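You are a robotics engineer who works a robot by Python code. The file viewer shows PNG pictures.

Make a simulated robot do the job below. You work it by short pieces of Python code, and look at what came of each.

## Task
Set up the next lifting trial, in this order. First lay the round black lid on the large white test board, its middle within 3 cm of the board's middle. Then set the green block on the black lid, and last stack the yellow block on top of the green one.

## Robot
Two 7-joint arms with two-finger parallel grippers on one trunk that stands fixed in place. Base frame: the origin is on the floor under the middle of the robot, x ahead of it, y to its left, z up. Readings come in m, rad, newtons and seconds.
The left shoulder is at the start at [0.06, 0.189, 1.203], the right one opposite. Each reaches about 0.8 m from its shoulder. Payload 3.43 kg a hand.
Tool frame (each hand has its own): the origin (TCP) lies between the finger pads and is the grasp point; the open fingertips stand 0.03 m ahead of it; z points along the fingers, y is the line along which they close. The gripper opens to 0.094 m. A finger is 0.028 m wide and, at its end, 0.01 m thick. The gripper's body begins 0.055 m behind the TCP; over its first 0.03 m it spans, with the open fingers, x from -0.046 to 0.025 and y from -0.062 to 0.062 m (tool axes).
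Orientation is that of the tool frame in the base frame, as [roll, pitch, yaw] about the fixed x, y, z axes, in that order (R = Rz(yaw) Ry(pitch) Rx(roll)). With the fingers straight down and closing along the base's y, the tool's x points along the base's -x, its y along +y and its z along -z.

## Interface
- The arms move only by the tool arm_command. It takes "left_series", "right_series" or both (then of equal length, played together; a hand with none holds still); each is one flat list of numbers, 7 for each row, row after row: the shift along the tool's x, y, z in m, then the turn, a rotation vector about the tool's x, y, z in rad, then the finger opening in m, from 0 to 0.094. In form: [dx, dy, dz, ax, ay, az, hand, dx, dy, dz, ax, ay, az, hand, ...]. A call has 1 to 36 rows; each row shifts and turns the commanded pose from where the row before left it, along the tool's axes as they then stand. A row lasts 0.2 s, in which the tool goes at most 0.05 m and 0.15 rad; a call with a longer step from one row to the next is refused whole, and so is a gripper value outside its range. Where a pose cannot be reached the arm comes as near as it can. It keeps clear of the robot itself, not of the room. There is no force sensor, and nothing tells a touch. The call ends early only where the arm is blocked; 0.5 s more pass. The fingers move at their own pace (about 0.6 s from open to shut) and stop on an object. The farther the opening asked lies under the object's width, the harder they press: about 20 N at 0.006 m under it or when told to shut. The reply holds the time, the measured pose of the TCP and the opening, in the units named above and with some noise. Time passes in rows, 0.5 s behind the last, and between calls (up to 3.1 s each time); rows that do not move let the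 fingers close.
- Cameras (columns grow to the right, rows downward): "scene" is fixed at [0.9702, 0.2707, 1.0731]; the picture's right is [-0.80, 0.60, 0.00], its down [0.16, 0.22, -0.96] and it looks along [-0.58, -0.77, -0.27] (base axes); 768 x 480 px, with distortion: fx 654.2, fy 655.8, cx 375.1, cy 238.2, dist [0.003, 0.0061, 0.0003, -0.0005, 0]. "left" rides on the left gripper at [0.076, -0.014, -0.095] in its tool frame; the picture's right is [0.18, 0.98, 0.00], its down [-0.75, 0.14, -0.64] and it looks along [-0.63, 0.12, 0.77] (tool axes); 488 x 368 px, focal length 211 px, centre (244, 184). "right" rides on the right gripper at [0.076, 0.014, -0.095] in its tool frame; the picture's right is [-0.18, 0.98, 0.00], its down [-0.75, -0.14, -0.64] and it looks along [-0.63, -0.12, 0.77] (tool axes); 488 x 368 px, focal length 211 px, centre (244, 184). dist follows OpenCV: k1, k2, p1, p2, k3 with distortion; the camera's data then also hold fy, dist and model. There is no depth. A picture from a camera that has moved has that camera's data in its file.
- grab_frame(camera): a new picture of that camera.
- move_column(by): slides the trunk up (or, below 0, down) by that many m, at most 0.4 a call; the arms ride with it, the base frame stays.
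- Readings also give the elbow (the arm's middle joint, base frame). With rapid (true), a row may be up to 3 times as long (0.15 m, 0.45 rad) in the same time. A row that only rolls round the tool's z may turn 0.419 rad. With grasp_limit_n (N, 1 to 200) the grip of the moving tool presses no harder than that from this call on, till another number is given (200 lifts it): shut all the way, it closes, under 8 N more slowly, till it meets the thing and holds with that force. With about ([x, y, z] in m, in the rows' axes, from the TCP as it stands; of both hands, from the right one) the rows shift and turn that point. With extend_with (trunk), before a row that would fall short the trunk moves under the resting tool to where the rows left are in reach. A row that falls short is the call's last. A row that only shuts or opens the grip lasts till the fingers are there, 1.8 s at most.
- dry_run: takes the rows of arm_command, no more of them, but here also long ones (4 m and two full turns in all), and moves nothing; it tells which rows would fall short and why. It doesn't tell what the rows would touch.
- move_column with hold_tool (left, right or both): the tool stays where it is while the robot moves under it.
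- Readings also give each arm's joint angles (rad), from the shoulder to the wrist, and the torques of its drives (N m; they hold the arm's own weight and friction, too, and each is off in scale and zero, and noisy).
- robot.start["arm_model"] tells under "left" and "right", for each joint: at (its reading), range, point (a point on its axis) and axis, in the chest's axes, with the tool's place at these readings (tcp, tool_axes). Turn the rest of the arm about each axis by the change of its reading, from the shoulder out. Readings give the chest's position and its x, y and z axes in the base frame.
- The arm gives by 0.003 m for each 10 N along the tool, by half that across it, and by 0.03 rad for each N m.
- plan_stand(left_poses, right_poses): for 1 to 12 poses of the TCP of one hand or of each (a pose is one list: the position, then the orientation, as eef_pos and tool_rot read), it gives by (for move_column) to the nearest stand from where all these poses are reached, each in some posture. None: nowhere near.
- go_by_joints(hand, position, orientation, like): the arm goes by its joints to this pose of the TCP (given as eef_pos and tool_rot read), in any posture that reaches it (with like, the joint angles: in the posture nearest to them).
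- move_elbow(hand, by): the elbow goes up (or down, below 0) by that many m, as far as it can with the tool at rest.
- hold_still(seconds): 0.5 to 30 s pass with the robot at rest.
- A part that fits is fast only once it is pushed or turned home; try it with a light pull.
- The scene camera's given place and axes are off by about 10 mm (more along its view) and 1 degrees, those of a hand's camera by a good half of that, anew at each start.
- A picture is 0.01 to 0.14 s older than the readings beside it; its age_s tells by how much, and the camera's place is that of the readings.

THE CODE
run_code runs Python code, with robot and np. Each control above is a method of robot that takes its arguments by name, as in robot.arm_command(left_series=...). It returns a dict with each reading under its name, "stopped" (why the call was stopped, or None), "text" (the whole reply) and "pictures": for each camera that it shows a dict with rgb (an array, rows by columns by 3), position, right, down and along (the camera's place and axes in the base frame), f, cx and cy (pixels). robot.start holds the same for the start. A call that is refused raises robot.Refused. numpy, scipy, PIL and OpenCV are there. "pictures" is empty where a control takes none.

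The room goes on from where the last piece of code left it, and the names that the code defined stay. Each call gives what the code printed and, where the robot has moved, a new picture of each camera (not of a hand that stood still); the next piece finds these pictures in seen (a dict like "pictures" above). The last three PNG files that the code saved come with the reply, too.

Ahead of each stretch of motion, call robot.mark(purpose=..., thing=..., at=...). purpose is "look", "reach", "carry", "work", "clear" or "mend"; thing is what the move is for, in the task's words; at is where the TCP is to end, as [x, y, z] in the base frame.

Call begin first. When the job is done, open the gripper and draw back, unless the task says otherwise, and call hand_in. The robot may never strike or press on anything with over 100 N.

Request:
begin()

```text
The code runs in /workdir/runs/start0.
clock: 0.0
left_eef_pos: [0.4106, -0.0526, 1.0416]
left_tool_rot: [3.14, 0.0, 3.141]
left_gripper_width: 0.0941
left_joint angles: [-0.6, 0.518, 0.293, 1.6, 0.0, 0.731, 0.6]
left_joint torques: [-0.87, -13.58, -8.1, -5.2, 0.13, 0.05, -0.02]
left_elbow: [0.2375, 0.0656, 1.4259]
right_eef_pos: [0.1736, -0.5292, 0.9745]
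right_tool_rot: [3.14, -0.003, 3.14]
right_gripper_width: 0.0939
right_joint angles: [1.25, 0.325, 0.7, 1.653, 0.0, 0.464, -1.25]
right_joint torques: [0.3, -11.53, -8.47, -3.76, -0.14, -0.06, -0.01]
right_elbow: [0.1268, -0.3839, 1.4053]
trunk travel left (down, up): [-0.775, 0.215]
chest position: [0.002, -0.0023, 1.2023]
chest axes: [[1.0, 0.0004, -0.0009], [-0.0004, 1.0, 0.0017], [0.0009, -0.0017, 1.0]]
at 0 s; pictures: scene, right, left
```

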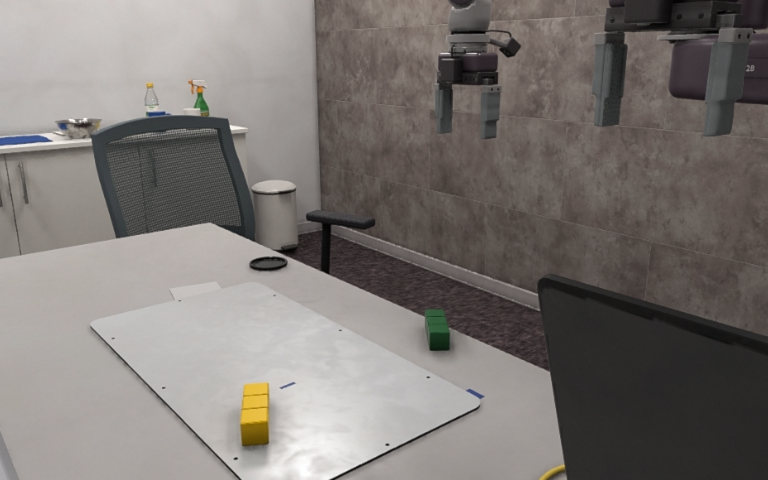

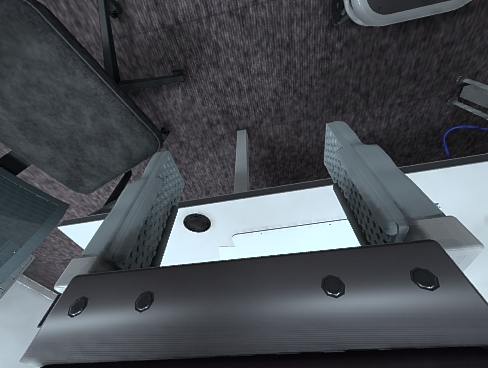

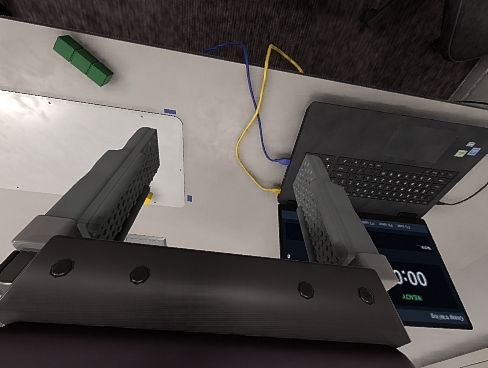

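```python
import numpy as np, cv2
from PIL import Image
S=robot.start
print(S.keys())
for k,v in S['pictures'].items():
    print(k,{a:(b if a!='rgb' else b.shape) for a,b in v.items()})
print(S['arm_model'])
def save(rgb,name,box=None,s=3):
    im=Image.fromarray(np.asarray(rgb).astype(np.uint8))
    if box: im=im.crop(box)
    im=im.resize((int(im.width*s),int(im.height*s)),Image.BICUBIC); im.save(name)
P=S['pictures']
save(P['scene']['rgb'],'sc.png',(60,200,560,480),3)
save(P['left']['rgb'],'l.png',None,3)
save(P['right']['rgb'],'r.png',None,3)
```

```text
dict_keys(['stopped', 'text', 'clock', 'left_eef_pos', 'left_tool_rot', 'left_gripper_width', 'left_joint angles', 'left_joint torques', 'left_elbow', 'right_eef_pos', 'right_tool_rot', 'right_gripper_width', 'right_joint angles', 'right_joint torques', 'right_elbow', 'trunk travel left (down, up)', 'chest position', 'chest axes', 'pictures', 'arm_model'])
scene {'position': array([0.9702, 0.2707, 1.0731]), 'right': array([-0.8017,  0.5977,  0.    ]), 'down': array([ 0.1614,  0.2165, -0.9629]), 'along': array([-0.5755, -0.772 , -0.27  ]), 'f': 654.2, 'cx': 375.1, 'cy': 238.2, 'fy': 655.8, 'dist': array([ 0.003 ,  0.0061,  0.0003, -0.0005,  0.    ]), 'model': 'radial', 'age_s': 0.084, 'rgb': (480, 768, 3)}
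right {'position': array([ 0.0962, -0.5146,  1.0675]), 'right': array([0.1841, 0.9829, 0.0012]), 'down': array([ 0.754 , -0.1421,  0.6412]), 'along': array([ 0.6305, -0.1171, -0.7674]), 'f': 211.0, 'cx': 244.0, 'cy': 184.0, 'age_s': 0.02, 'rgb': (368, 488, 3)}
left {'position': array([ 0.3338, -0.0671,  1.137 ]), 'right': array([-1.850e-01,  9.828e-01,  6.000e-04]), 'down': array([0.7533, 0.1414, 0.6423]), 'along': array([ 0.6311,  0.1193, -0.7665]), 'f': 211.0, 'cx': 244.0, 'cy': 184.0, 'age_s': 0.015, 'rgb': (368, 488, 3)}
{'left': {'at': [-0.60109, 0.51766, 0.29269, 1.60012, 0.00087, 0.73077, 0.60092], 'range': [[-2.25147, 2.25147], [-0.31416, 2.70526], [-0.45379, 1.65806], [0.03491, 2.56563], [-2.86234, 2.86234], [-2.00713, 0.95993], [-3.00197, 3.00197]], 'point': [[0.059, 0.1907, -0.0999], [0.0589, 0.1909, 0.0001], [0.1236, 0.1467, 0.1382], [0.2381, 0.0683, 0.2228], [0.3071, 0.0209, 0.1816], [0.4085, -0.0488, 0.0449], [0.4086, -0.0489, -0.0251]], 'axis': [[-0.0009, 0.0017, 1.0], [0.5656, 0.8247, -0.0009], [0.5656, 0.8247, -0.0009], [0.5656, 0.8247, -0.0009], [-0.5514, 0.3789, 0.7432], [0.5651, 0.825, -0.0015], [-0.0009, 0.0024, 1.0]], 'slides': [False, False, False, False, False, False, False], 'tcp': [0.4087, -0.0493, -0.1601], 'tool_axes': [[-1.0, -0.0003, -0.0009], [-0.0003, 1.0, -0.0024], [0.0009, -0.0024, -1.0]]}, 'right': {'at': [1.24931, 0.32446, 0.69935, 1.65283, -0.00052, 0.46426, -1.24878], 'range': [[-2.25147, 2.25147], [-0.31416, 2.70526], [-0.45379, 1.65806], [0.03491, 2.56563], [-2.86234, 2.86234], [-2.00713, 0.95993], [-3.00197, 3.00197]], 'point': [[0.059, -0.1869, -0.0992], [0.0589, -0.1868, 0.0008], [0.0748, -0.2345, 0.1514], [0.1233, -0.3802, 0.2046], [0.1454, -0.4465, 0.1429], [0.1716, -0.5251, -0.0213], [0.1717, -0.5252, -0.0913]], 'axis': [[0.0009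, -0.0017, -1.0], [0.9488, 0.316, 0.0003], [0.9488, 0.316, 0.0003], [0.9488, 0.316, 0.0003], [0.1425, -0.427, -0.893], [0.9486, 0.3165, 0.0], [0.0009, -0.0025, -1.0]], 'slides': [False, False, False, False, False, False, False], 'tcp': [0.1718, -0.5256, -0.2263], 'tool_axes': [[-1.0, 0.0, -0.0009], [0.0, 1.0, -0.0025], [0.0009, -0.0025, -1.0]]}}
at 0 s; pictures: sc.png, l.png, r.png
```

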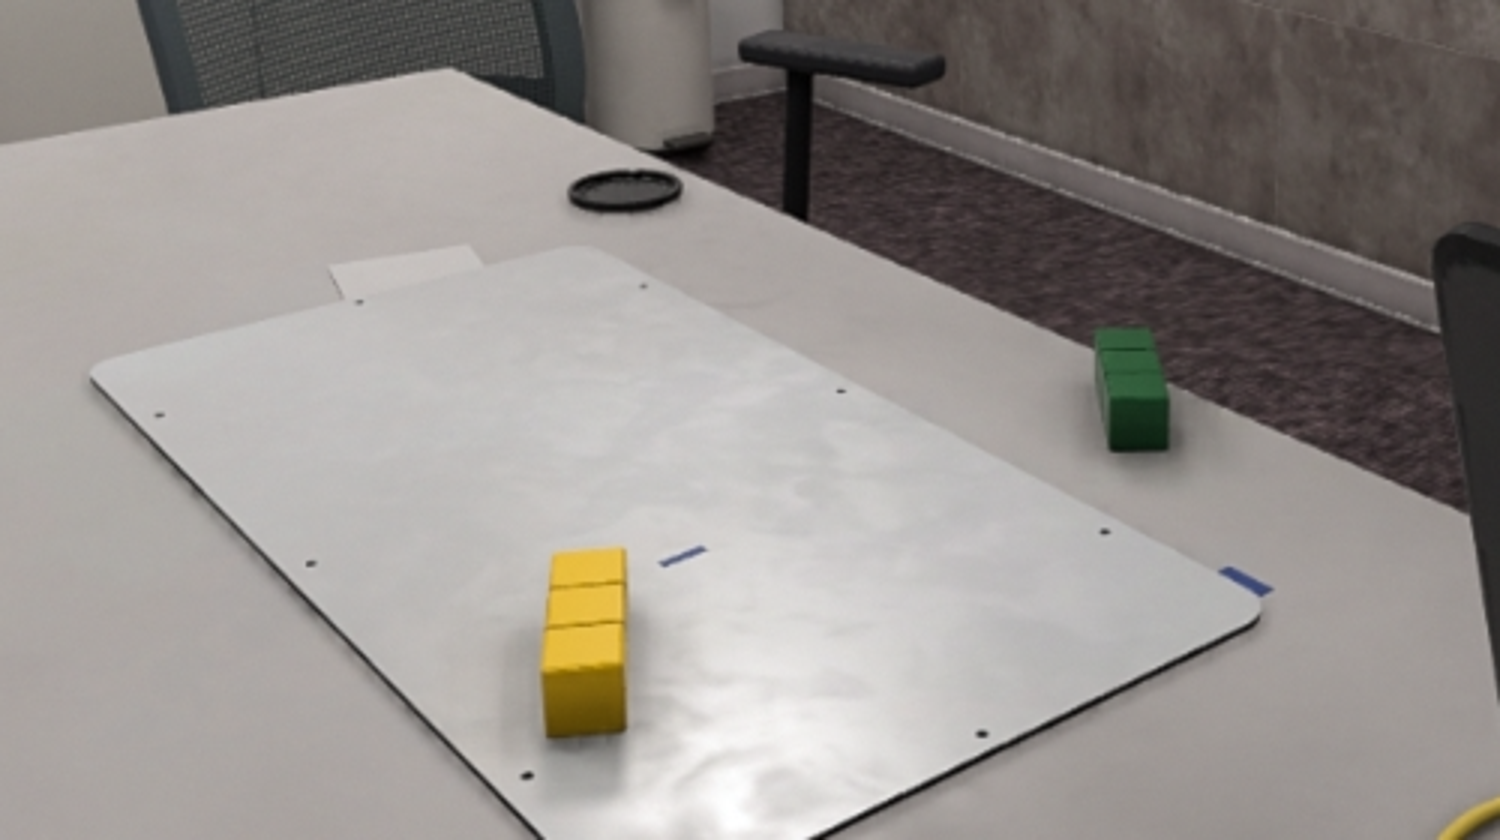

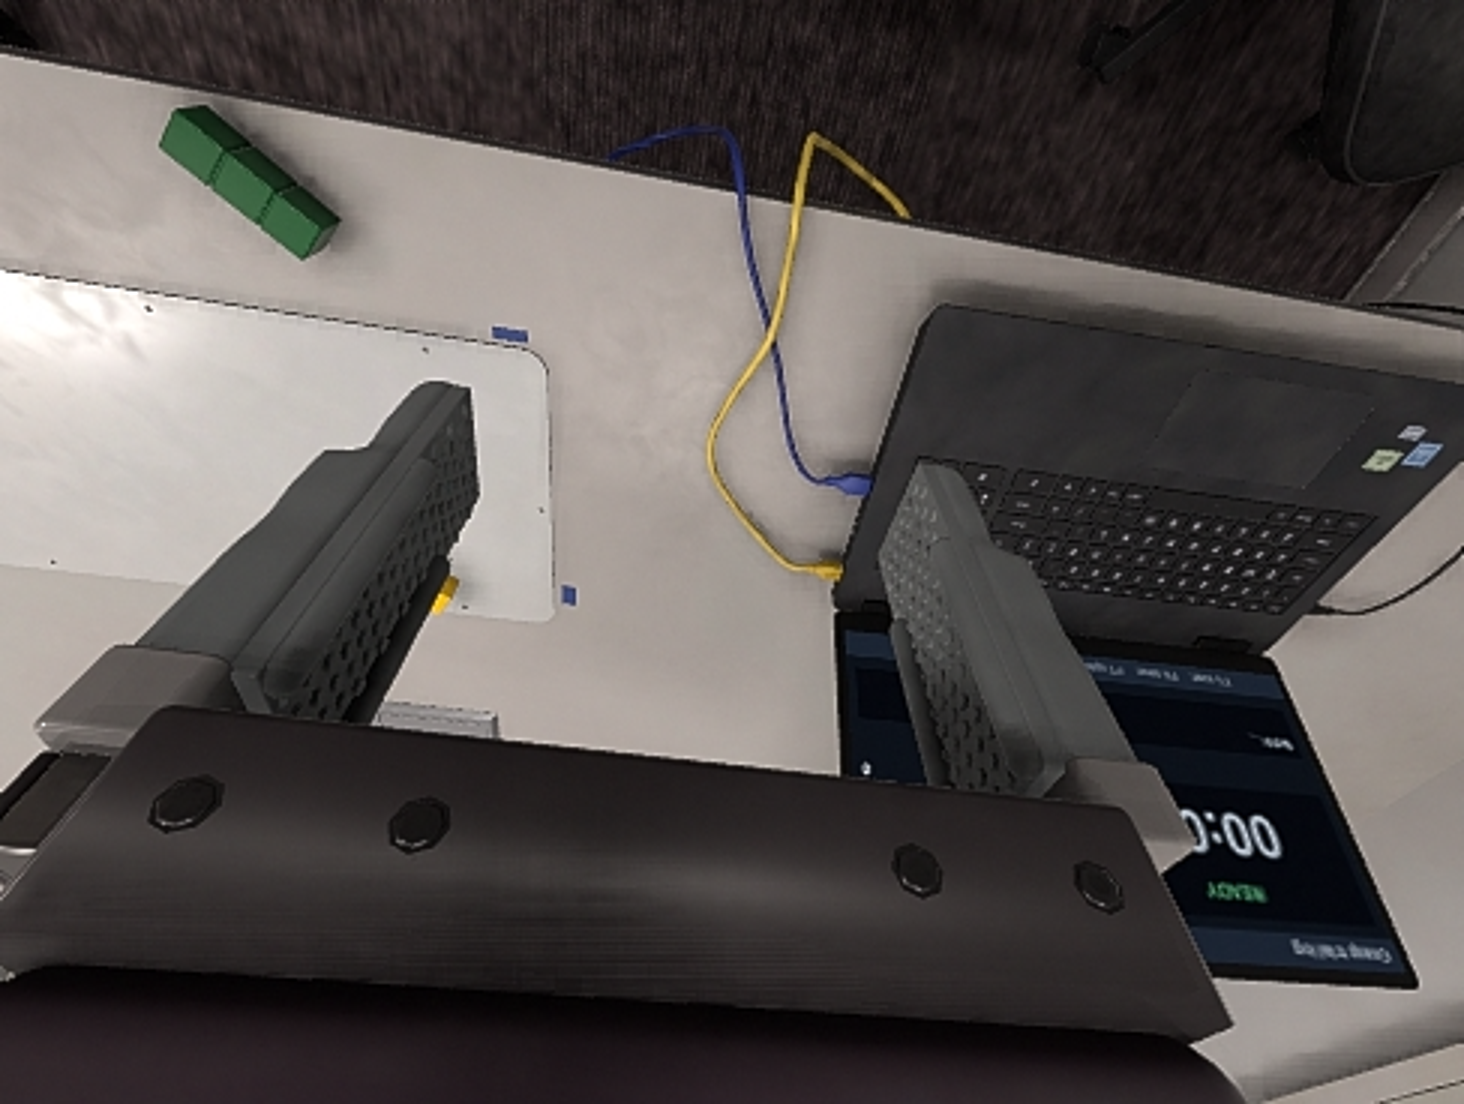

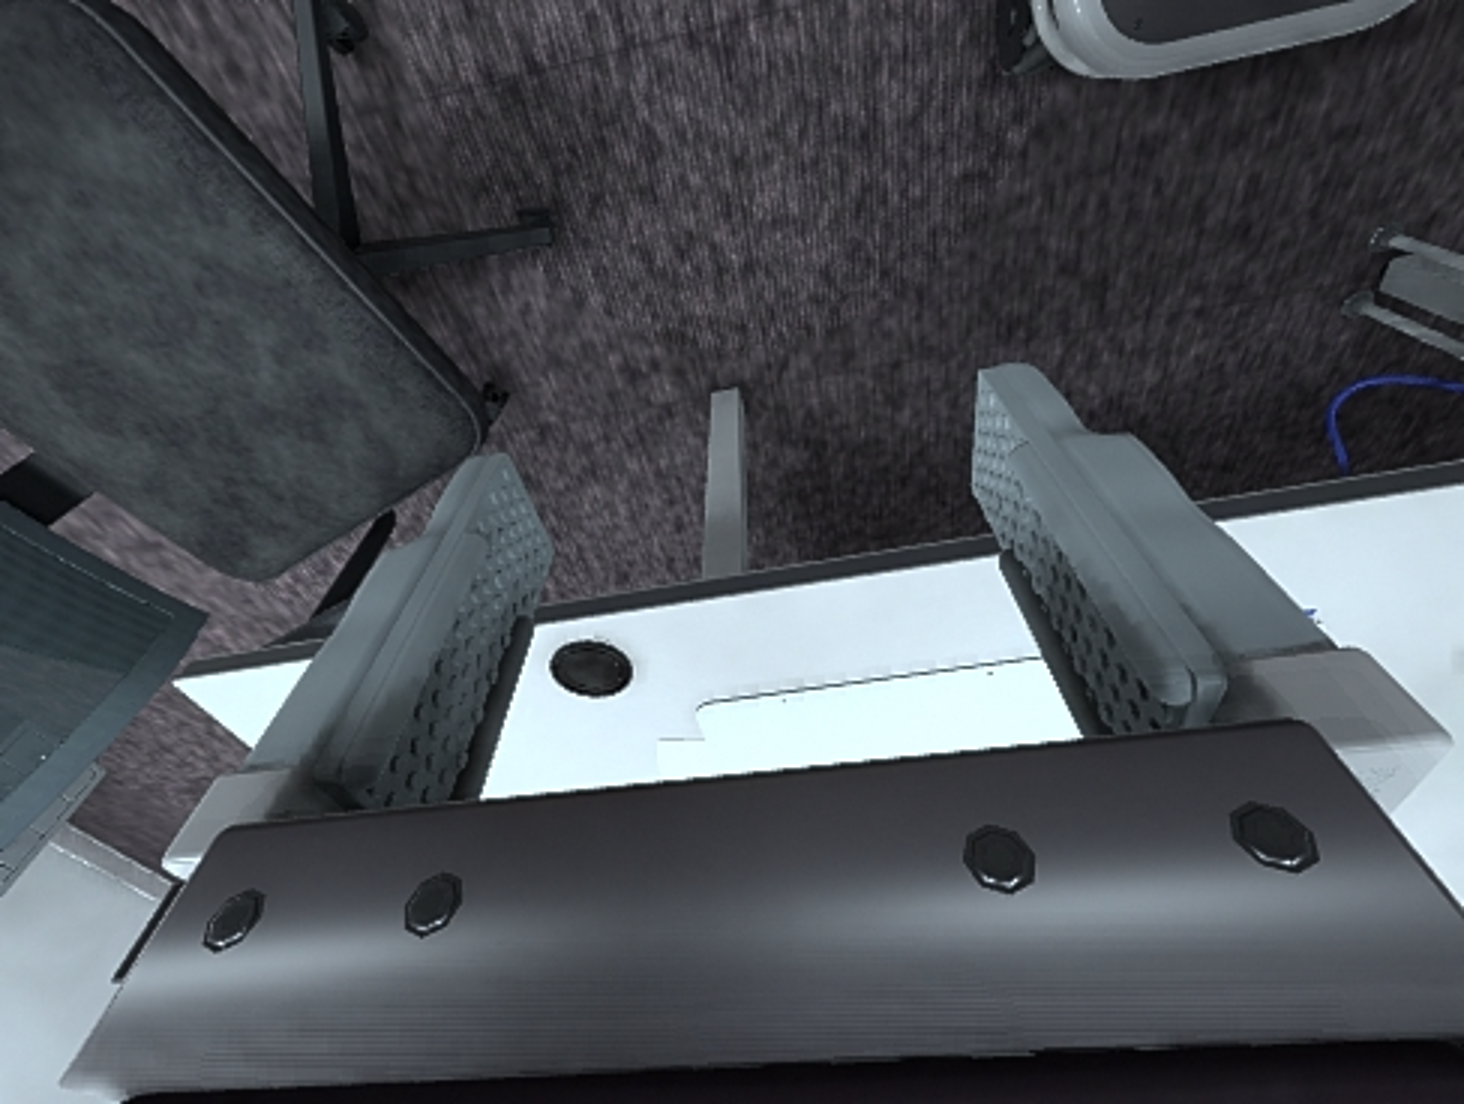

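```python
from scipy.spatial.transform import Rotation as Rot
from scipy.optimize import least_squares
def camR(c): 
    M=np.array([c['right'],c['down'],c['along']]).T
    u,s,vt=np.linalg.svd(M); return u@vt
def proj(c,X):
    X=np.atleast_2d(X); p=(X-c['position'])@camR(c); x=p[:,0]/p[:,2]; y=p[:,1]/p[:,2]
    if 'dist' in c:
        k1,k2,p1,p2,k3=c['dist']; r2=x*x+y*y; d=1+k1*r2+k2*r2**2+k3*r2**3
        x,y=x*d+2*p1*x*y+p2*(r2+2*x*x), y*d+p1*(r2+2*y*y)+2*p2*x*y
    return np.c_[c['f']*x+c['cx'],c.get('fy',c['f'])*y+c['cy']]
def ray(c,uv):
    if 'dist' in c:
        K=np.array([[c['f'],0,c['cx']],[0,c.get('fy',c['f']),c['cy']],[0,0,1]])
        x,y=cv2.undistortPoints(np.array([[uv]],float),K,np.array(c['dist']))[0,0]
    else: x,y=(uv[0]-c['cx'])/c['f'],(uv[1]-c['cy'])/c['f']
    d=camR(c)@np.array([x,y,1]); return d/np.linalg.norm(d)
def onz(c,uv,z):
    d=ray(c,uv); return c['position']+d*(z-c['position'][2])/d[2]
def tri(obs):
    A=np.zeros((3,3));b=np.zeros(3)
    for c,uv in obs:
        d=ray(c,uv);M=np.eye(3)-np.outer(d,d);A+=M;b+=M@c['position']
    X=np.linalg.solve(A,b); return X,[np.round(proj(c,X)[0]-uv,1) for c,uv in obs]
def un(p,o=(0,0),s=3): return np.array([(p[0]+.5)/s-.5+o[0],(p[1]+.5)/s-.5+o[1]])
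sc=lambda *p:un(p,(60,200)); h=lambda *p:un(p)
np.set_printoptions(precision=4,suppress=True,linewidth=150)
C,L,R=P['scene'],P['left'],P['right']
pts={'h_near_mid':[(C,sc(840,391)),(L,h(149,308)),(R,h(990,673))],
'h_near_l':[(C,sc(1104,531)),(L,h(426,349))],
'h_end_l':[(C,sc(981,733)),(L,h(541,509))],
'h_far_l':[(C,sc(527,775)),(L,h(465,606))],
'h_far_mid':[(C,sc(310,563)),(L,h(53,562))],
'h_near_r':[(C,sc(643,286)),(R,h(784,700))],
'lid':[(C,sc(625,190)),(R,h(591,667))],
'tape':[(C,sc(1245,581)),(L,h(510,333))],
'corner':[(C,sc(452,68)),(R,h(173,683))]}
for k,o in pts.items(): print(k,*tri(o))
save(C['rgb'],'a.png',(420,0,768,160),4)
save(C['rgb'],'b.png',(235,240,305,285),16)
save(R['rgb'],'c.png',(170,200,230,245),16)
```

```text
h_near_mid [ 0.5343 -0.389   0.7347] [array([ 0.9, -5. ]), array([6.4, 0.3]), array([-2.5,  0.5])]
h_near_l [ 0.5296 -0.2298  0.73  ] [array([-4.3, -3.3]), array([ 2.7, -1.4])]
h_end_l [ 0.6463 -0.1554  0.7299] [array([-6.2, -5.1]), array([ 2.7, -1.6])]
h_far_l [ 0.7666 -0.2226  0.7291] [array([-6.1, -6.9]), array([ 2.6, -2. ])]
h_far_mid [ 0.7488 -0.5137  0.7112] [array([-17.7, -36.1]), array([ 23.2, -12.5])]
h_near_r [ 0.5442 -0.5531  0.7293] [array([-0.2, -0.2]), array([ 0.1, -0.2])]
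lid [ 0.4746 -0.7041  0.7267] [array([-0.1, -0.1]), array([ 0.1, -0.1])]
tape [ 0.5102 -0.1761  0.7264] [array([-4.9, -3.2]), array([ 2.8, -1.4])]
corner [ 0.43   -1.0599  0.7223] [array([-0.7, -1.3]), array([ 0.8, -1.1])]
at 0 s; pictures: a.png, b.png, c.png
```

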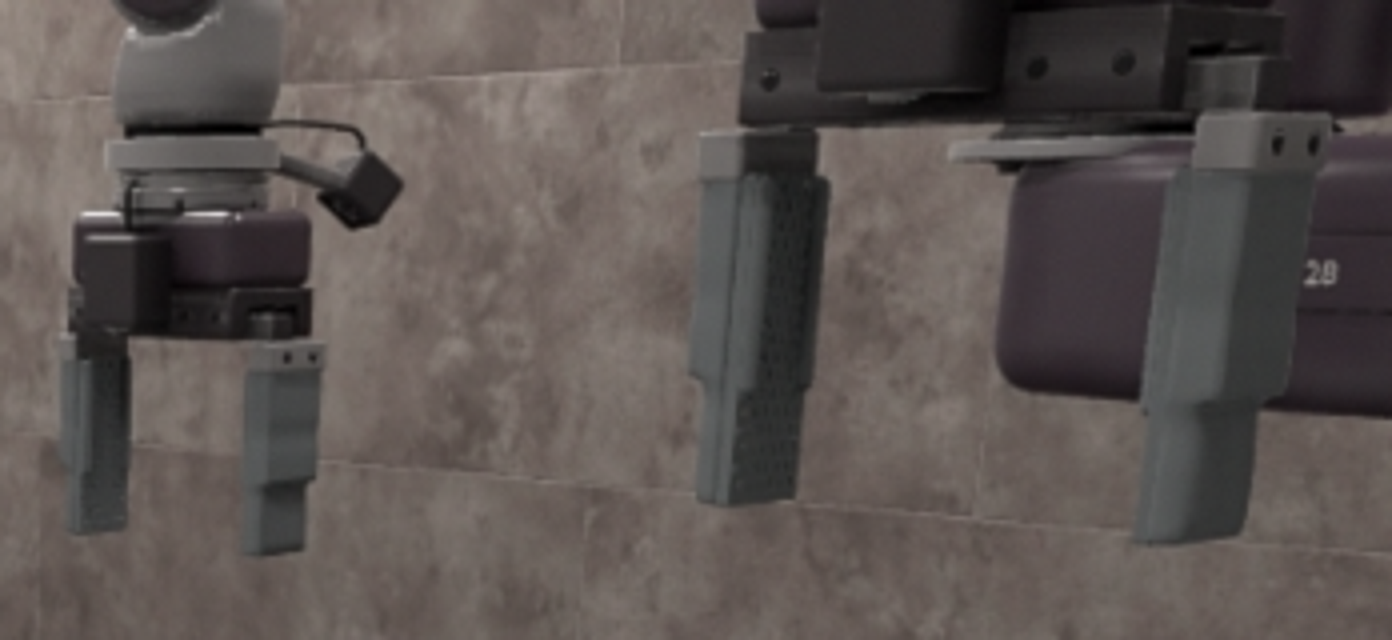

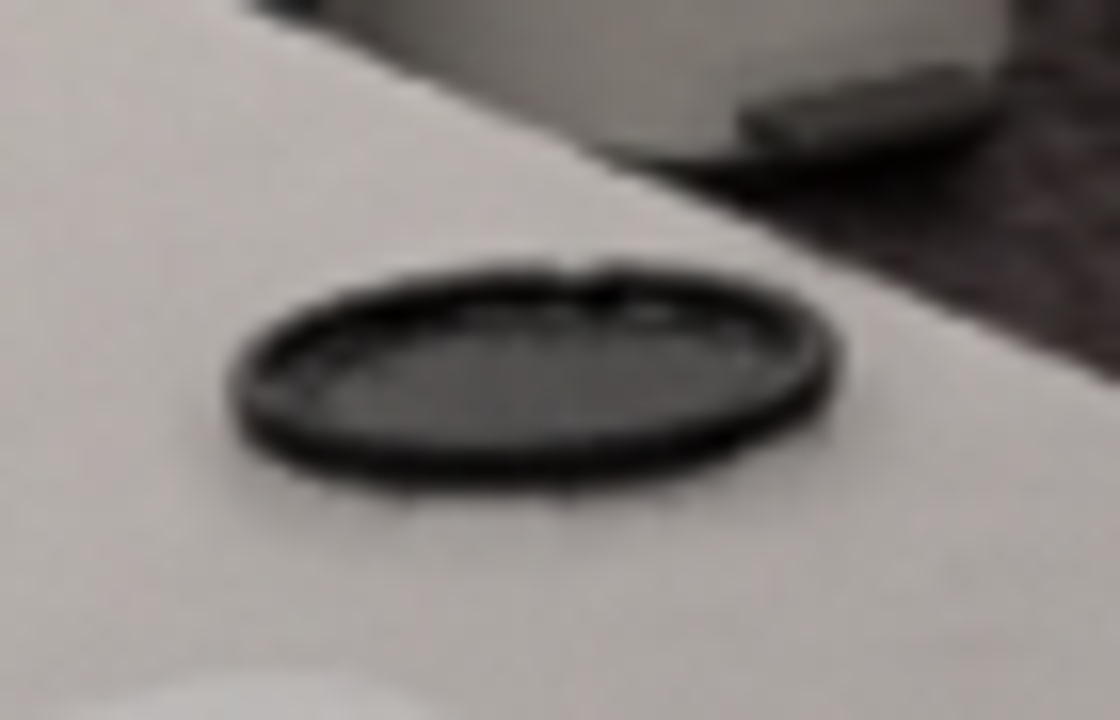

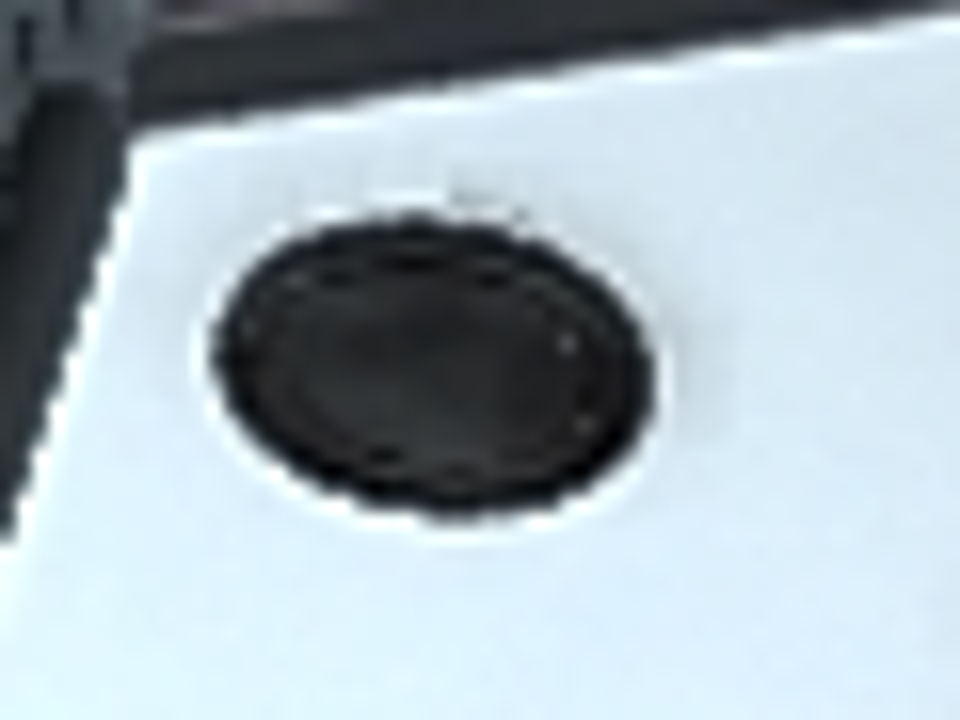

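```python
def toolR(r): return Rot.from_euler('xyz',r).as_matrix()
for nm in ['left','right']:
    p=np.array(S[nm+'_eef_pos']);Rm=toolR(S[nm+'_tool_rot'])
    for sy in(-1,1):
        X=p+Rm@np.array([0,sy*.052,.03]); print(nm,sy,(proj(C,X)[0]+.5-[420,0])*4)
        for sx in (1,-1):
            X=p+Rm@np.array([sx*.014,sy*.047,.03]); print('    hand',sx,(proj(P[nm],X)[0]+.5)*3)
for nm,c,ls in [('C',C,[sc(643,286),sc(840,391),sc(1104,531),sc(981,733),sc(527,775),sc(310,563),sc(159,414),sc(359,301)]),('L',L,[h(149,308),h(426,349),h(541,509),h(465,606),h(53,562)]),('R',R,[h(784,700),h(990,673)])]:
    for p in ls: print(nm,onz(c,p,0.73))
save(C['rgb'],'a.png',(410,295,470,360),14)
save(C['rgb'],'b.png',(225,372,290,455),12)
save(L['rgb'],'c.png',(45,25,125,95),14)
```

```text
left -1 [756.7953 486.2391]
    hand 1 [524.4151 371.6843]
    hand -1 [527.1233 482.4069]
left 1 [1191.2075  524.4028]
    hand 1 [949.4095 445.2628]
    hand -1 [905.2079 540.2268]
right -1 [117.1178 523.8823]
    hand 1 [514.3188 452.9739]
    hand -1 [559.0407 547.9253]
right 1 [290.8583 546.3587]
    hand 1 [944.2468 380.6893]
    hand -1 [940.8759 491.3542]
C [ 0.5452 -0.5503  0.73  ]
C [ 0.5383 -0.3854  0.73  ]
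C [ 0.531 -0.221  0.73 ]
C [ 0.6468 -0.1453  0.73  ]
C [ 0.7672 -0.2083  0.73  ]
C [ 0.7741 -0.3726  0.73  ]
C [ 0.7805 -0.5368  0.73  ]
C [ 0.6652 -0.6143  0.73  ]
L [ 0.5383 -0.4046  0.73  ]
L [ 0.5336 -0.2355  0.73  ]
L [ 0.6523 -0.1617  0.73  ]
L [ 0.7748 -0.2298  0.73  ]
L [ 0.7851 -0.5688  0.73  ]
R [ 0.544  -0.5533  0.73  ]
R [ 0.5398 -0.3812  0.73  ]
at 0 s; pictures: a.png, b.png, c.png
```

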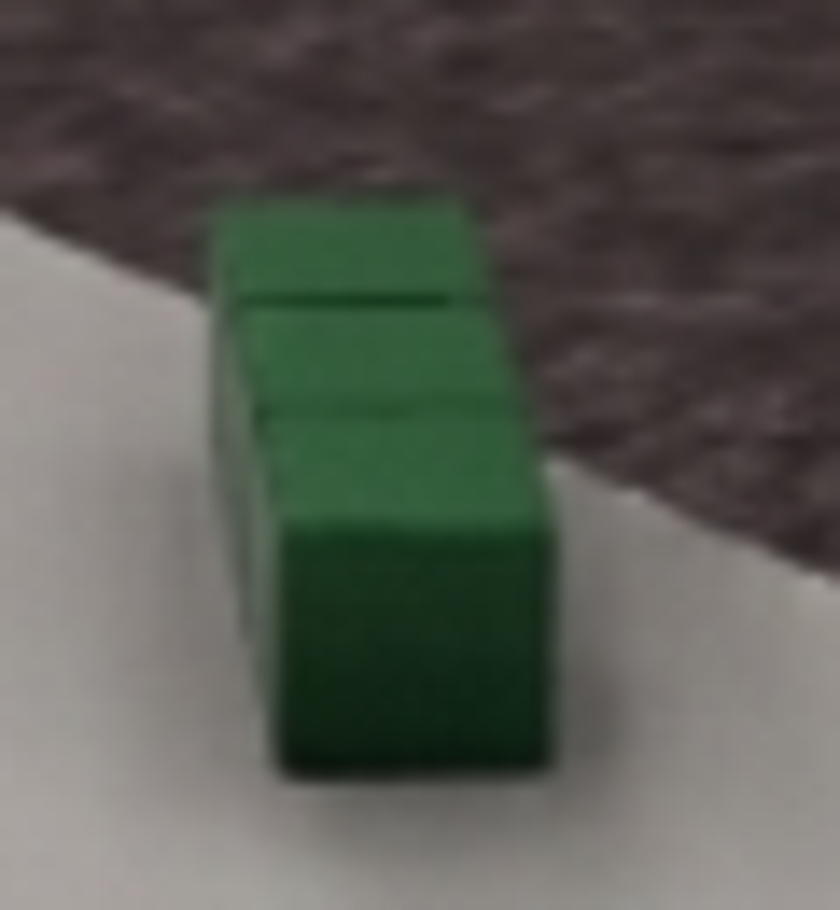

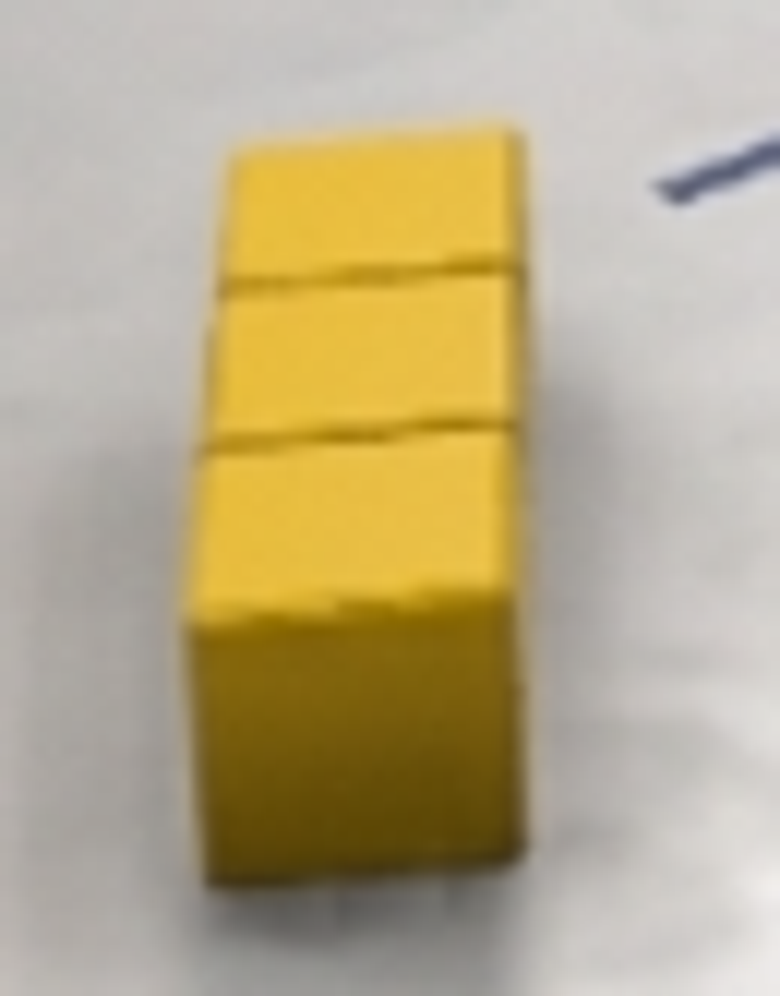

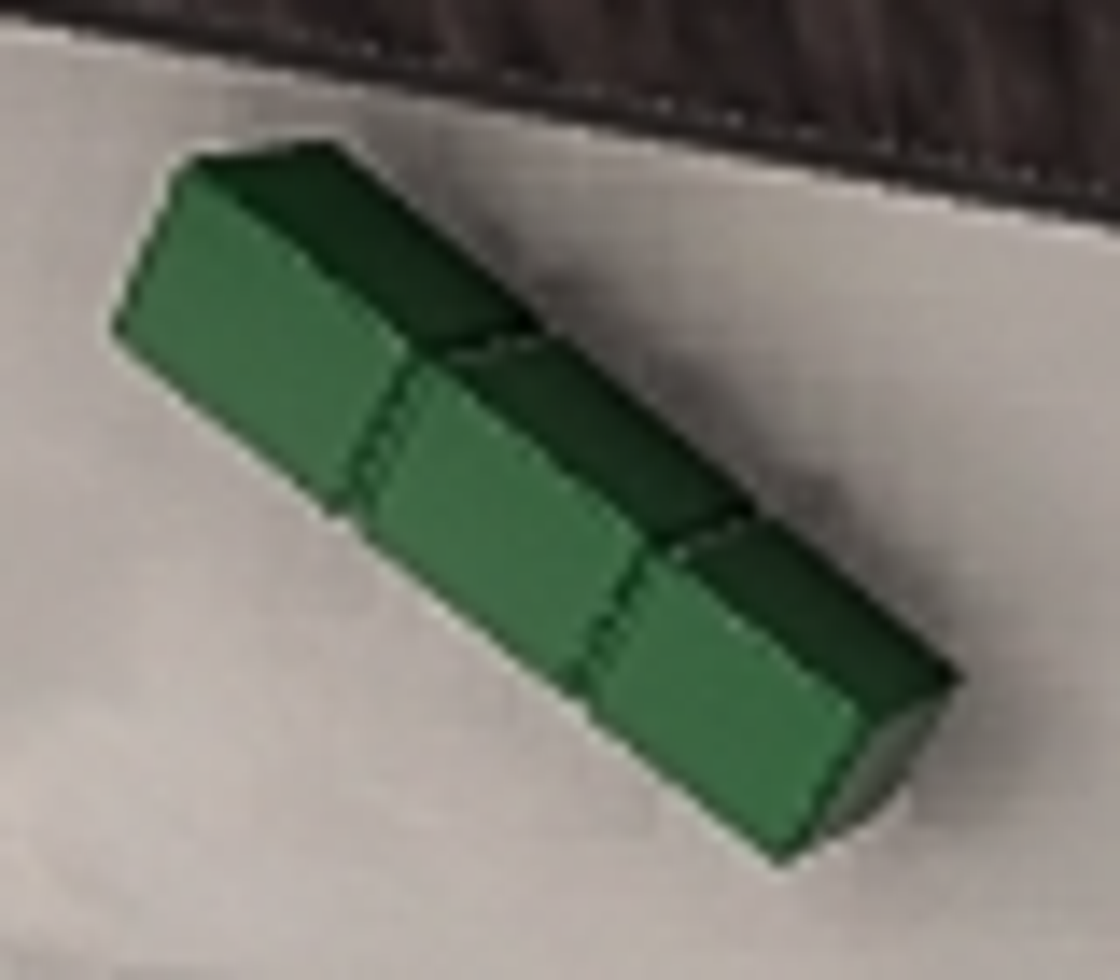

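```python
def montage(items,name,s):
    ims=[]
    for rgb,box in items:
        im=Image.fromarray(np.asarray(rgb).astype(np.uint8)).crop(box); ims.append(im.resize((im.width*s,im.height*s),Image.BICUBIC))
    W=sum(i.width for i in ims);H=max(i.height for i in ims);o=Image.new('RGB',(W,H));x=0
    for i in ims:o.paste(i,(x,0));x+=i.width
    o.save(name)
g=lambda im:(255*(np.asarray(im)/255.)**0.7)
montage([(g(L['rgb']),(120,115,180,195)),(g(L['rgb']),(280,135,340,215))],'a.png',12)
montage([(g(R['rgb']),(140,135,200,215)),(g(R['rgb']),(310,110,370,190))],'b.png',12)
montage([(g(C['rgb']),(430,110,510,145)),(g(C['rgb']),(585,110,740,145))],'c.png',8)
```

```text
at 0 s; pictures: a.png, b.png, c.png
```

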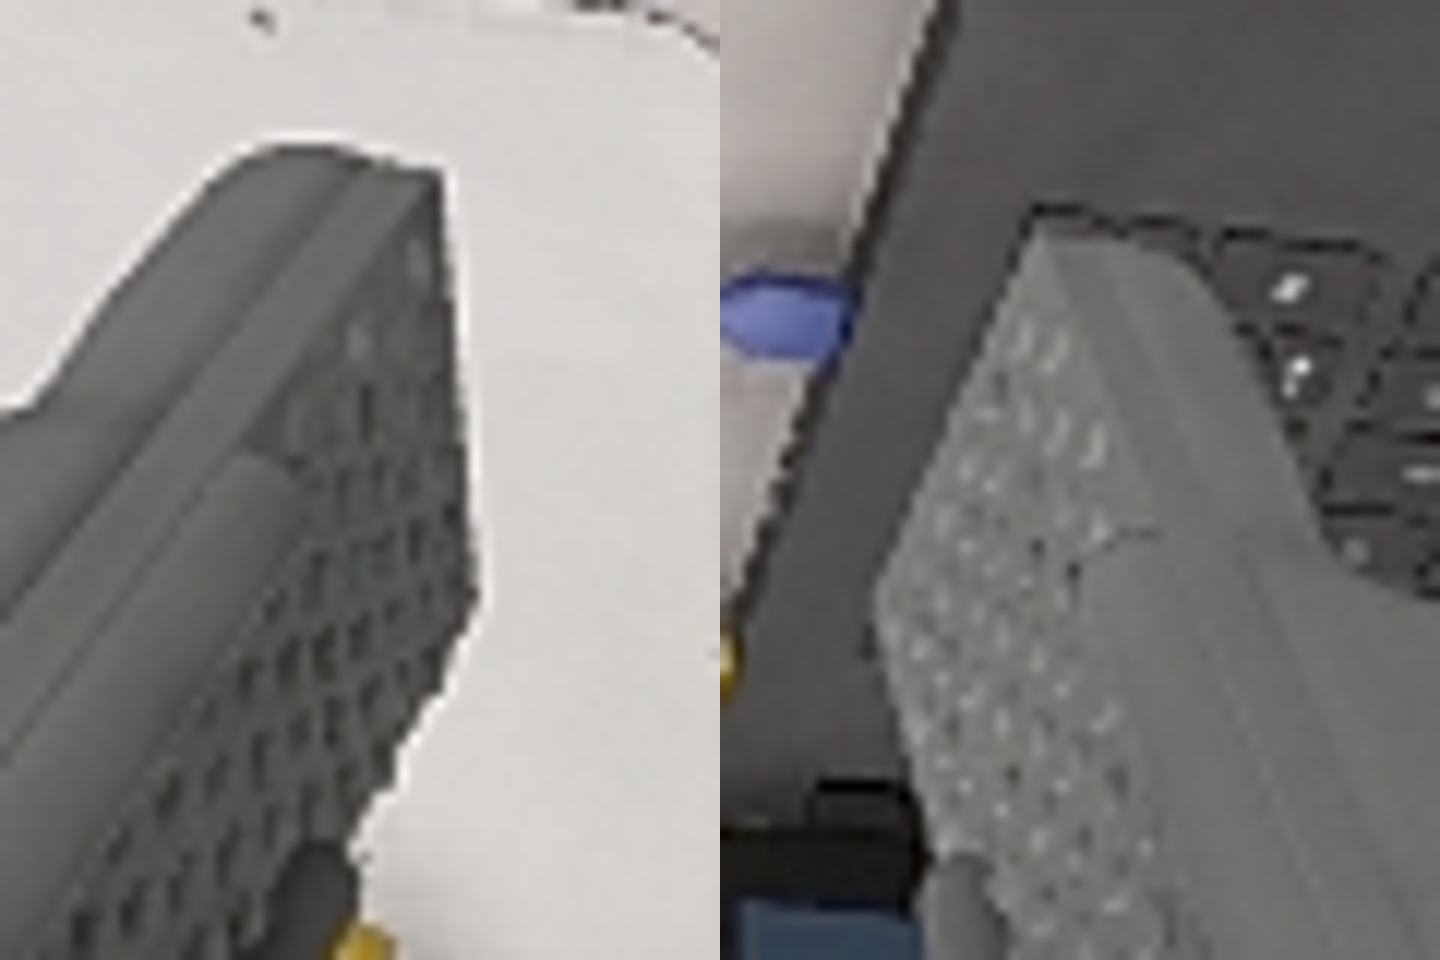

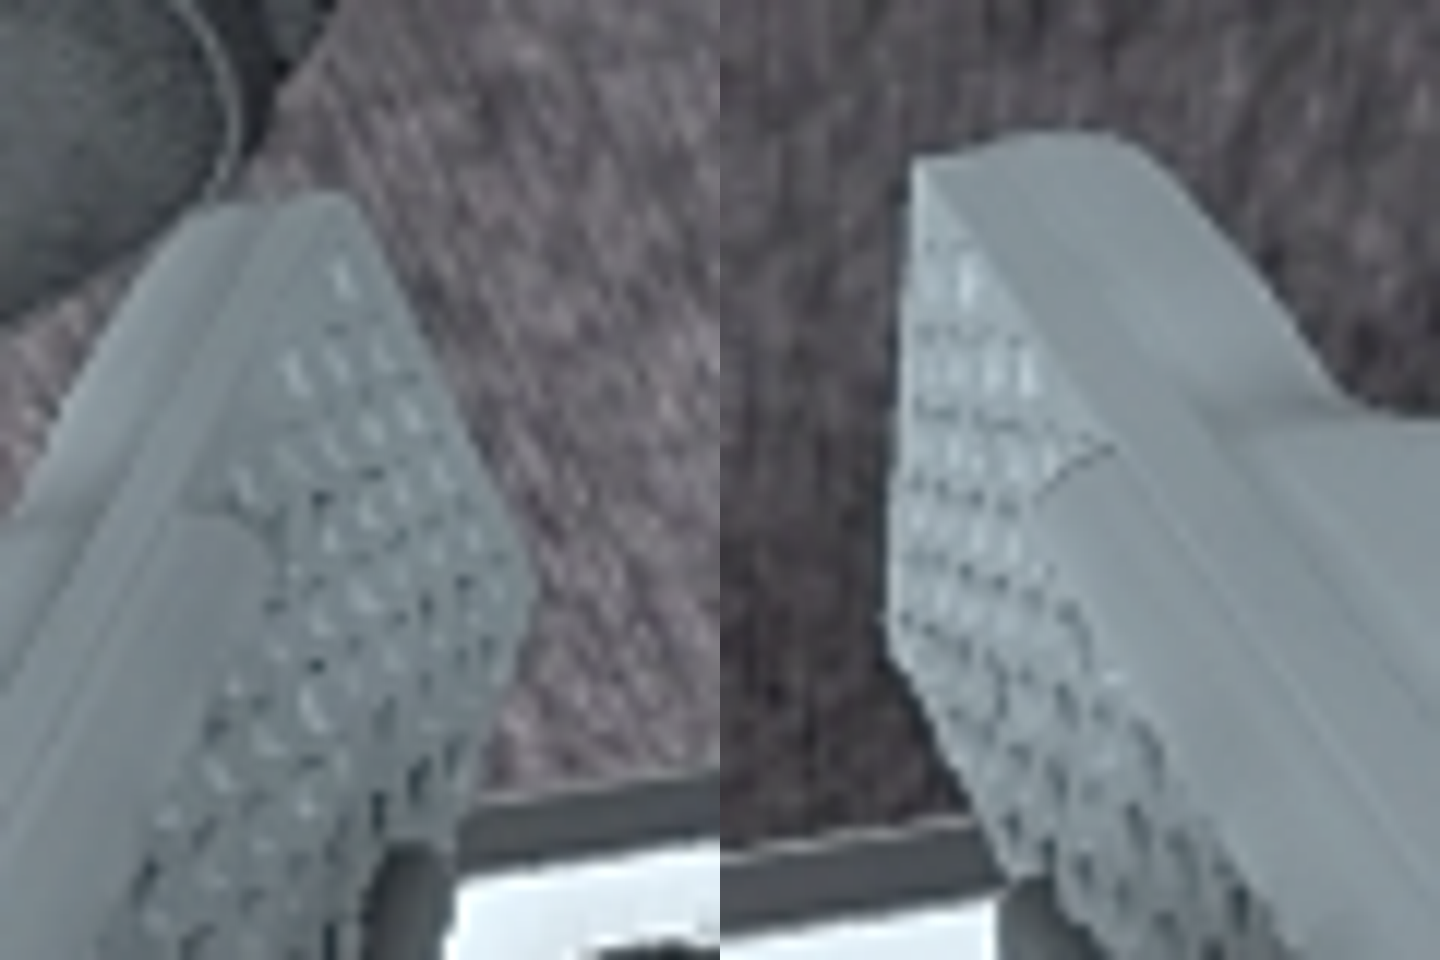

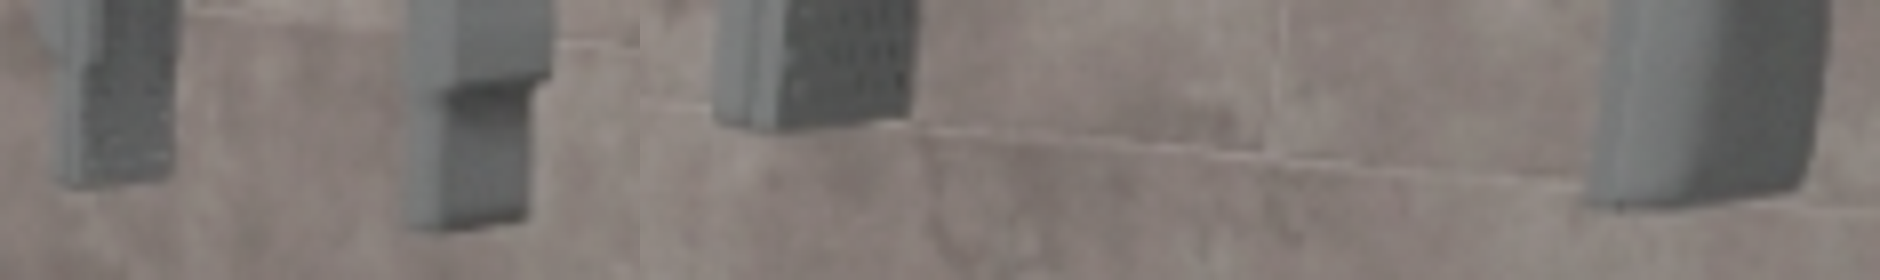

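```python
views={}  # name -> (cam dict, mount key, tool R)
def addview(n,c,key,rd=None):
    views[n]=dict(c=c,key=key,Rt=(toolR(rd[key+'_tool_rot']) if key!='scene' else np.eye(3)),pt=(np.array(rd[key+'_eef_pos']) if key!='scene' else None))
addview('C',C,'scene');addview('L0',L,'left',S);addview('R0',R,'right',S)
par={};pri={}
def addp(n,v,sig):
    par[n]=np.atleast_1d(np.array(v,float));pri[n]=(par[n].copy(),np.ones(len(par[n]))*sig)
addp('scene',[0]*6,np.array([.008]*3+[.012]*3));addp('left',[0]*6,np.array([.005]*3+[.008]*3));addp('right',[0]*6,np.array([.005]*3+[.008]*3))
addp('zt',.728,.03);addp('tb',.003,.001);addp('fing',[.013,.047,.03],np.array([.002,.001,.002]))
addp('green',[.49,-.3,.9,.025,.1,.025],np.array([.1,.1,1,.01,.03,.01]))
addp('yellow',[.73,-.25,.9,.025,.1,.025],np.array([.1,.1,1,.01,.03,.01]))
def cam(vn,p=None):
    p=p or par; v=views[vn];c=dict(v['c']);d=p[v['key']]
    c['position']=c['position']+v['Rt']@d[:3]
    M=Rot.from_rotvec(v['Rt']@d[3:]).as_matrix()@camR(v['c'])
    c['right'],c['down'],c['along']=M.T;return c
obs=[]
def ob(vn,fn,uv,sig=.6,name=''): obs.append((vn,fn,np.array(uv,float),sig,name))
def boardpt(n,xy):
    if n not in par: addp(n,xy,.1)
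    return lambda p:np.r_[p[n],p['zt']+p['tb']]
def tablept(n,xy):
    if n not in par: addp(n,xy,.1)
    return lambda p:np.r_[p[n],p['zt']]
def fpt(vn,sx,sy): 
    v=views[vn];return lambda p:v['pt']+v['Rt']@(p['fing']*[sx,sy,1])
def blk(n,a,b,t,onboard=False):
    def f(p):
        x,y,th,w,l,hh=p[n];u=np.array([np.cos(th),np.sin(th)]);v=np.array([-u[1],u[0]])
        return np.r_[np.array([x,y])+u*a*l/2+v*b*w/2,p['zt'][0]+(p['tb'][0] if onboard else 0)+t*hh]
    return f
H={'h1':(sc(643,286),None,h(784,700)),'h2':(sc(840,391),h(149,308),h(990,673)),'h3':(sc(1104,531),h(426,349),None),'h4':(sc(981,733),h(541,509),None),
'h5':(sc(527,775),h(465,606),None),'h6':(sc(310,563),None,None),'h7':(sc(159,414),h(53,562),None),'h8':(sc(359,301),None,None)}
for n,t in H.items():
    f=boardpt(n,onz(C,t[0],.73)[:2])
    for vn,uv in zip(['C','L0','R0'],t):
        if uv is not None: ob(vn,f,uv,.5,n)
f=tablept('tape',[.51,-.17]);ob('C',f,sc(1245,581),.7,'tape');ob('L0',f,h(510,333),.7,'tape')
f=tablept('corner',[.43,-1.06]);ob('C',f,sc(452,68),1,'corner');ob('R0',f,h(173,683),1,'corner')
for sx,sy,uv in [(1,-1,un((442,172),(120,115),12)),(-1,-1,un((480,605),(120,115),12)),(1,1,un((1038-720,228),(280,135),12)),(-1,1,un((873-720,600),(280,135),12))]: ob('L0',fpt('L0',sx,sy),uv,.7,'fL')
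for sx,sy,uv in [(1,-1,un((348,195),(140,135),12)),(-1,-1,un((538,585),(140,135),12)),(1,1,un((915-720,157),(310,110),12)),(-1,1,un((888-720,640),(310,110),12))]: ob('R0',fpt('R0',sx,sy),uv,.7,'fR')
for vn,sx,sy,uv in [('R0',-1,-1,un((82,190),(430,110),8)),('R0',1,-1,un((173,180),(430,110),8)),('R0',-1,1,un((410,230),(430,110),8)),('L0',-1,-1,un((135,134),(585,110),8)),('L0',1,-1,un((270,119),(585,110),8)),('L0',-1,1,un((948,207),(585,110),8))]: ob('C',fpt(vn,sx,sy),uv,.8,'fC')
# blocks: a=+1 end near the scene camera, b=+1 is scene-picture right
ga=lambda *p:un(p,(410,295),14); ya=lambda *p:un(p,(225,372),12); gl=lambda *p:un(p,(45,25),14)
for a,b,t,uv in [(1,-1,1,ga(280,527)),(1,1,1,ga(558,522)),(1,-1,0,ga(277,780)),(1,1,0,ga(552,773)),(-1,-1,1,ga(210,200)),(-1,1,1,ga(470,196))]: ob('C',blk('green',a,b,t),uv,.6,'g')
for a,b,t,uv in [(1,-1,1,gl(783,868)),(1,1,1,gl(870,715)),(1,1,0,gl(965,678)),(-1,-1,1,gl(108,328)),(-1,1,1,gl(188,160)),(-1,1,0,gl(328,138))]: ob('L0',blk('green',a,b,t),uv,.6,'g')
for a,b,t,uv in [(1,-1,1,ya(186,622)),(1,1,1,ya(520,592)),(1,-1,0,ya(205,890)),(1,1,0,ya(528,860)),(-1,-1,1,ya(230,148)),(-1,1,1,ya(522,122))]: ob('C',blk('yellow',a,b,t,True),uv,.6,'y')
extra=[]
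def solve(verbose=True):
    names=list(par);idx=np.cumsum([0]+[len(par[n]) for n in names])
    unp=lambda x:{n:x[idx[i]:idx[i+1]] for i,n in enumerate(names)}
    def res(x):
        p=unp(x);cs={vn:cam(vn,p) for vn in views}
        r=[(proj(cs[vn],fn(p))[0]-uv)/s for vn,fn,uv,s,_ in obs]
        r+=[e(p,cs) for e in extra]
        r+=[(p[n]-pri[n][0])/pri[n][1] for n in names];return np.concatenate(r)
    o=least_squares(res,np.concatenate([par[n] for n in names]),x_scale='jac')
    par.update(unp(o.x));sd=unp(np.sqrt(np.diag(np.linalg.inv(o.jac.T@o.jac))))
    print('cost',o.cost,len(o.fun)-len(o.x))
    for n in names: 
        if verbose or not n.startswith('h'): print(n,par[n],'+-',sd[n])
    for vn,fn,uv,s,nm in obs:
        e=proj(cam(vn),fn(par))[0]-uv
        if np.abs(e).max()>2*s: print('  res',vn,nm,e)
solve()
```

```text
cost 12.779479842765681 102
scene [ 0.0005 -0.0065  0.0072 -0.002  -0.0064 -0.0116] +- [0.0048 0.0016 0.0023 0.0016 0.003  0.0026]
left [ 0.0028  0.0083  0.0029  0.0009  0.003  -0.0008] +- [0.0009 0.0008 0.0019 0.0037 0.0041 0.0034]
right [-0.0044 -0.0029  0.006   0.001   0.0001  0.005 ] +- [0.0007 0.0008 0.002  0.0043 0.0039 0.0041]
zt [0.731] +- [0.0024]
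tb [0.0028] +- [0.0006]
fing [0.0138 0.0484 0.029 ] +- [0.0002 0.0004 0.0017]
green [ 0.4441 -0.3006  0.9255  0.0239  0.0735  0.0241] +- [0.0014 0.0015 0.0074 0.0005 0.0007 0.0006]
yellow [ 0.7207 -0.2581  1.0682  0.0247  0.075   0.0232] +- [0.0025 0.0021 0.0071 0.0005 0.0013 0.0006]
h1 [ 0.5357 -0.5577] +- [0.0017 0.0024]
h2 [ 0.5312 -0.3908] +- [0.0017 0.002 ]
h3 [ 0.5264 -0.2248] +- [0.0017 0.0014]
h4 [ 0.6427 -0.1514] +- [0.0023 0.0015]
h5 [ 0.7626 -0.2176] +- [0.0027 0.0019]
h6 [ 0.7675 -0.3838] +- [0.0025 0.0029]
h7 [ 0.7719 -0.5504] +- [0.0023 0.0034]
h8 [ 0.6549 -0.6259] +- [0.0021 0.004 ]
tape [ 0.5073 -0.1711] +- [0.0017 0.0014]
corner [ 0.4216 -1.0471] +- [0.0023 0.0054]
at 0 s; pictures: none, as the robot has not moved
```

```python
Cc=cam('C');zt=par['zt'][0]
for nm,p in [('edge near',sc(700,312)),('edge near',sc(1100,514)),('edge far',sc(200,490)),('edge far',sc(500,795)),('end l',sc(900,790)),('end l',sc(1200,650)),('end r',sc(200,336)),('end r',sc(520,256))]:
    print(nm,onz(Cc,p,zt+.003))
from skimage import measure
```

```text
edge near [ 0.5316 -0.5093  0.734 ]
edge near [ 0.5186 -0.236   0.734 ]
edge far [ 0.7806 -0.467   0.734 ]
edge far [ 0.7733 -0.2129  0.734 ]
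end l [ 0.6797 -0.1429  0.734 ]
end l [ 0.5564 -0.1439  0.734 ]
end r [ 0.7306 -0.628   0.734 ]
end r [ 0.5648 -0.6359  0.734 ]
Traceback (most recent call last):
  File "code6", line 5, in <module>
    from skimage import measure
ModuleNotFoundError: No module named 'skimage'
at 0 s; pictures: none, as the robot has not moved
```

```python
def outline(rgb,box,thr=None,s=8):
    im=np.asarray(rgb).astype(np.float32).mean(2)[box[1]:box[3],box[0]:box[2]]
    im=cv2.resize(im,None,fx=s,fy=s,interpolation=cv2.INTER_CUBIC)
    if thr is None: thr=(np.percentile(im,5)+np.percentile(im,80))/2
    cs,_=cv2.findContours((im<thr).astype(np.uint8),cv2.RETR_EXTERNAL,cv2.CHAIN_APPROX_NONE)
    c=max(cs,key=cv2.contourArea)[:,0].astype(float)
    return (c+.5)/s-.5+box[:2]
def support(pts,n=16):
    a=np.arange(n)*2*np.pi/n;return (pts@np.array([np.cos(a),np.sin(a)])).max(0)
def lidpts(p,n='lid',onboard=False):
    x,y=p[n];r,hh=p['lidsz'];a=np.linspace(0,2*np.pi,180);z=p['zt'][0]+(p['tb'][0] if onboard else 0)
    return np.r_[np.c_[x+r*np.cos(a),y+r*np.sin(a),a*0+z],np.c_[x+r*np.cos(a),y+r*np.sin(a),a*0+z+hh]]
addp('lid',[.465,-.70],.05);addp('lidsz',[.033,.006],.005)
def addlid(vn,box,n='lid',onboard=False,sig=.8):
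    sp=support(outline(views[vn]['c']['rgb'],box))
    extra.append(lambda p,cs:(support(proj(cs[vn],lidpts(p,n,onboard)))-sp)/sig)
addlid('C',(245,254,291,275));addlid('R0',(181,210,215,236))
solve(False)
for nm,rr in [('lid',[[.465,-.70,.762,np.pi,0,np.pi]]),('mid',[[.649,-.388,.765,np.pi,0,np.pi]]),('gr',[[.444,-.30,.765,np.pi,0,np.pi+.93]]),('ye',[[.72,-.258,.765,np.pi,0,np.pi+1.07]])]:
    print(nm,'R',robot.plan_stand(right_poses=rr)['text'])
    print(nm,'L',robot.plan_stand(left_poses=rr)['text'])
```

```text
cost 13.729976926468618 134
scene [ 0.0005 -0.0065  0.0073 -0.0026 -0.0071 -0.0116] +- [0.0047 0.0016 0.0023 0.0014 0.0029 0.0025]
left [0.0028 0.0086 0.0029 0.002  0.0032 0.0002] +- [0.0009 0.0008 0.0019 0.0036 0.004  0.0033]
right [-0.0045 -0.0028  0.0061  0.0014  0.0004  0.0058] +- [0.0007 0.0008 0.0019 0.004  0.0038 0.004 ]
zt [0.7308] +- [0.0024]
tb [0.003] +- [0.0005]
fing [0.0138 0.0484 0.029 ] +- [0.0002 0.0004 0.0017]
green [ 0.4439 -0.3012  0.9251  0.0239  0.0736  0.0242] +- [0.0014 0.0014 0.0074 0.0005 0.0007 0.0006]
yellow [ 0.7207 -0.2588  1.068   0.0247  0.0751  0.0232] +- [0.0024 0.002  0.0071 0.0005 0.0013 0.0006]
tape [ 0.5071 -0.1716] +- [0.0017 0.0013]
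corner [ 0.4214 -1.048 ] +- [0.0023 0.0052]
lid [ 0.4671 -0.7034] +- [0.0013 0.0023]
lidsz [0.0319 0.0048] +- [0.0005 0.001 ]
lid R by: None
lid L by: None
mid R by: None
mid L by: None
gr R by: 0.0
gr L by: None
ye R by: None
ye L by: None
at 0 s; pictures: scene
```

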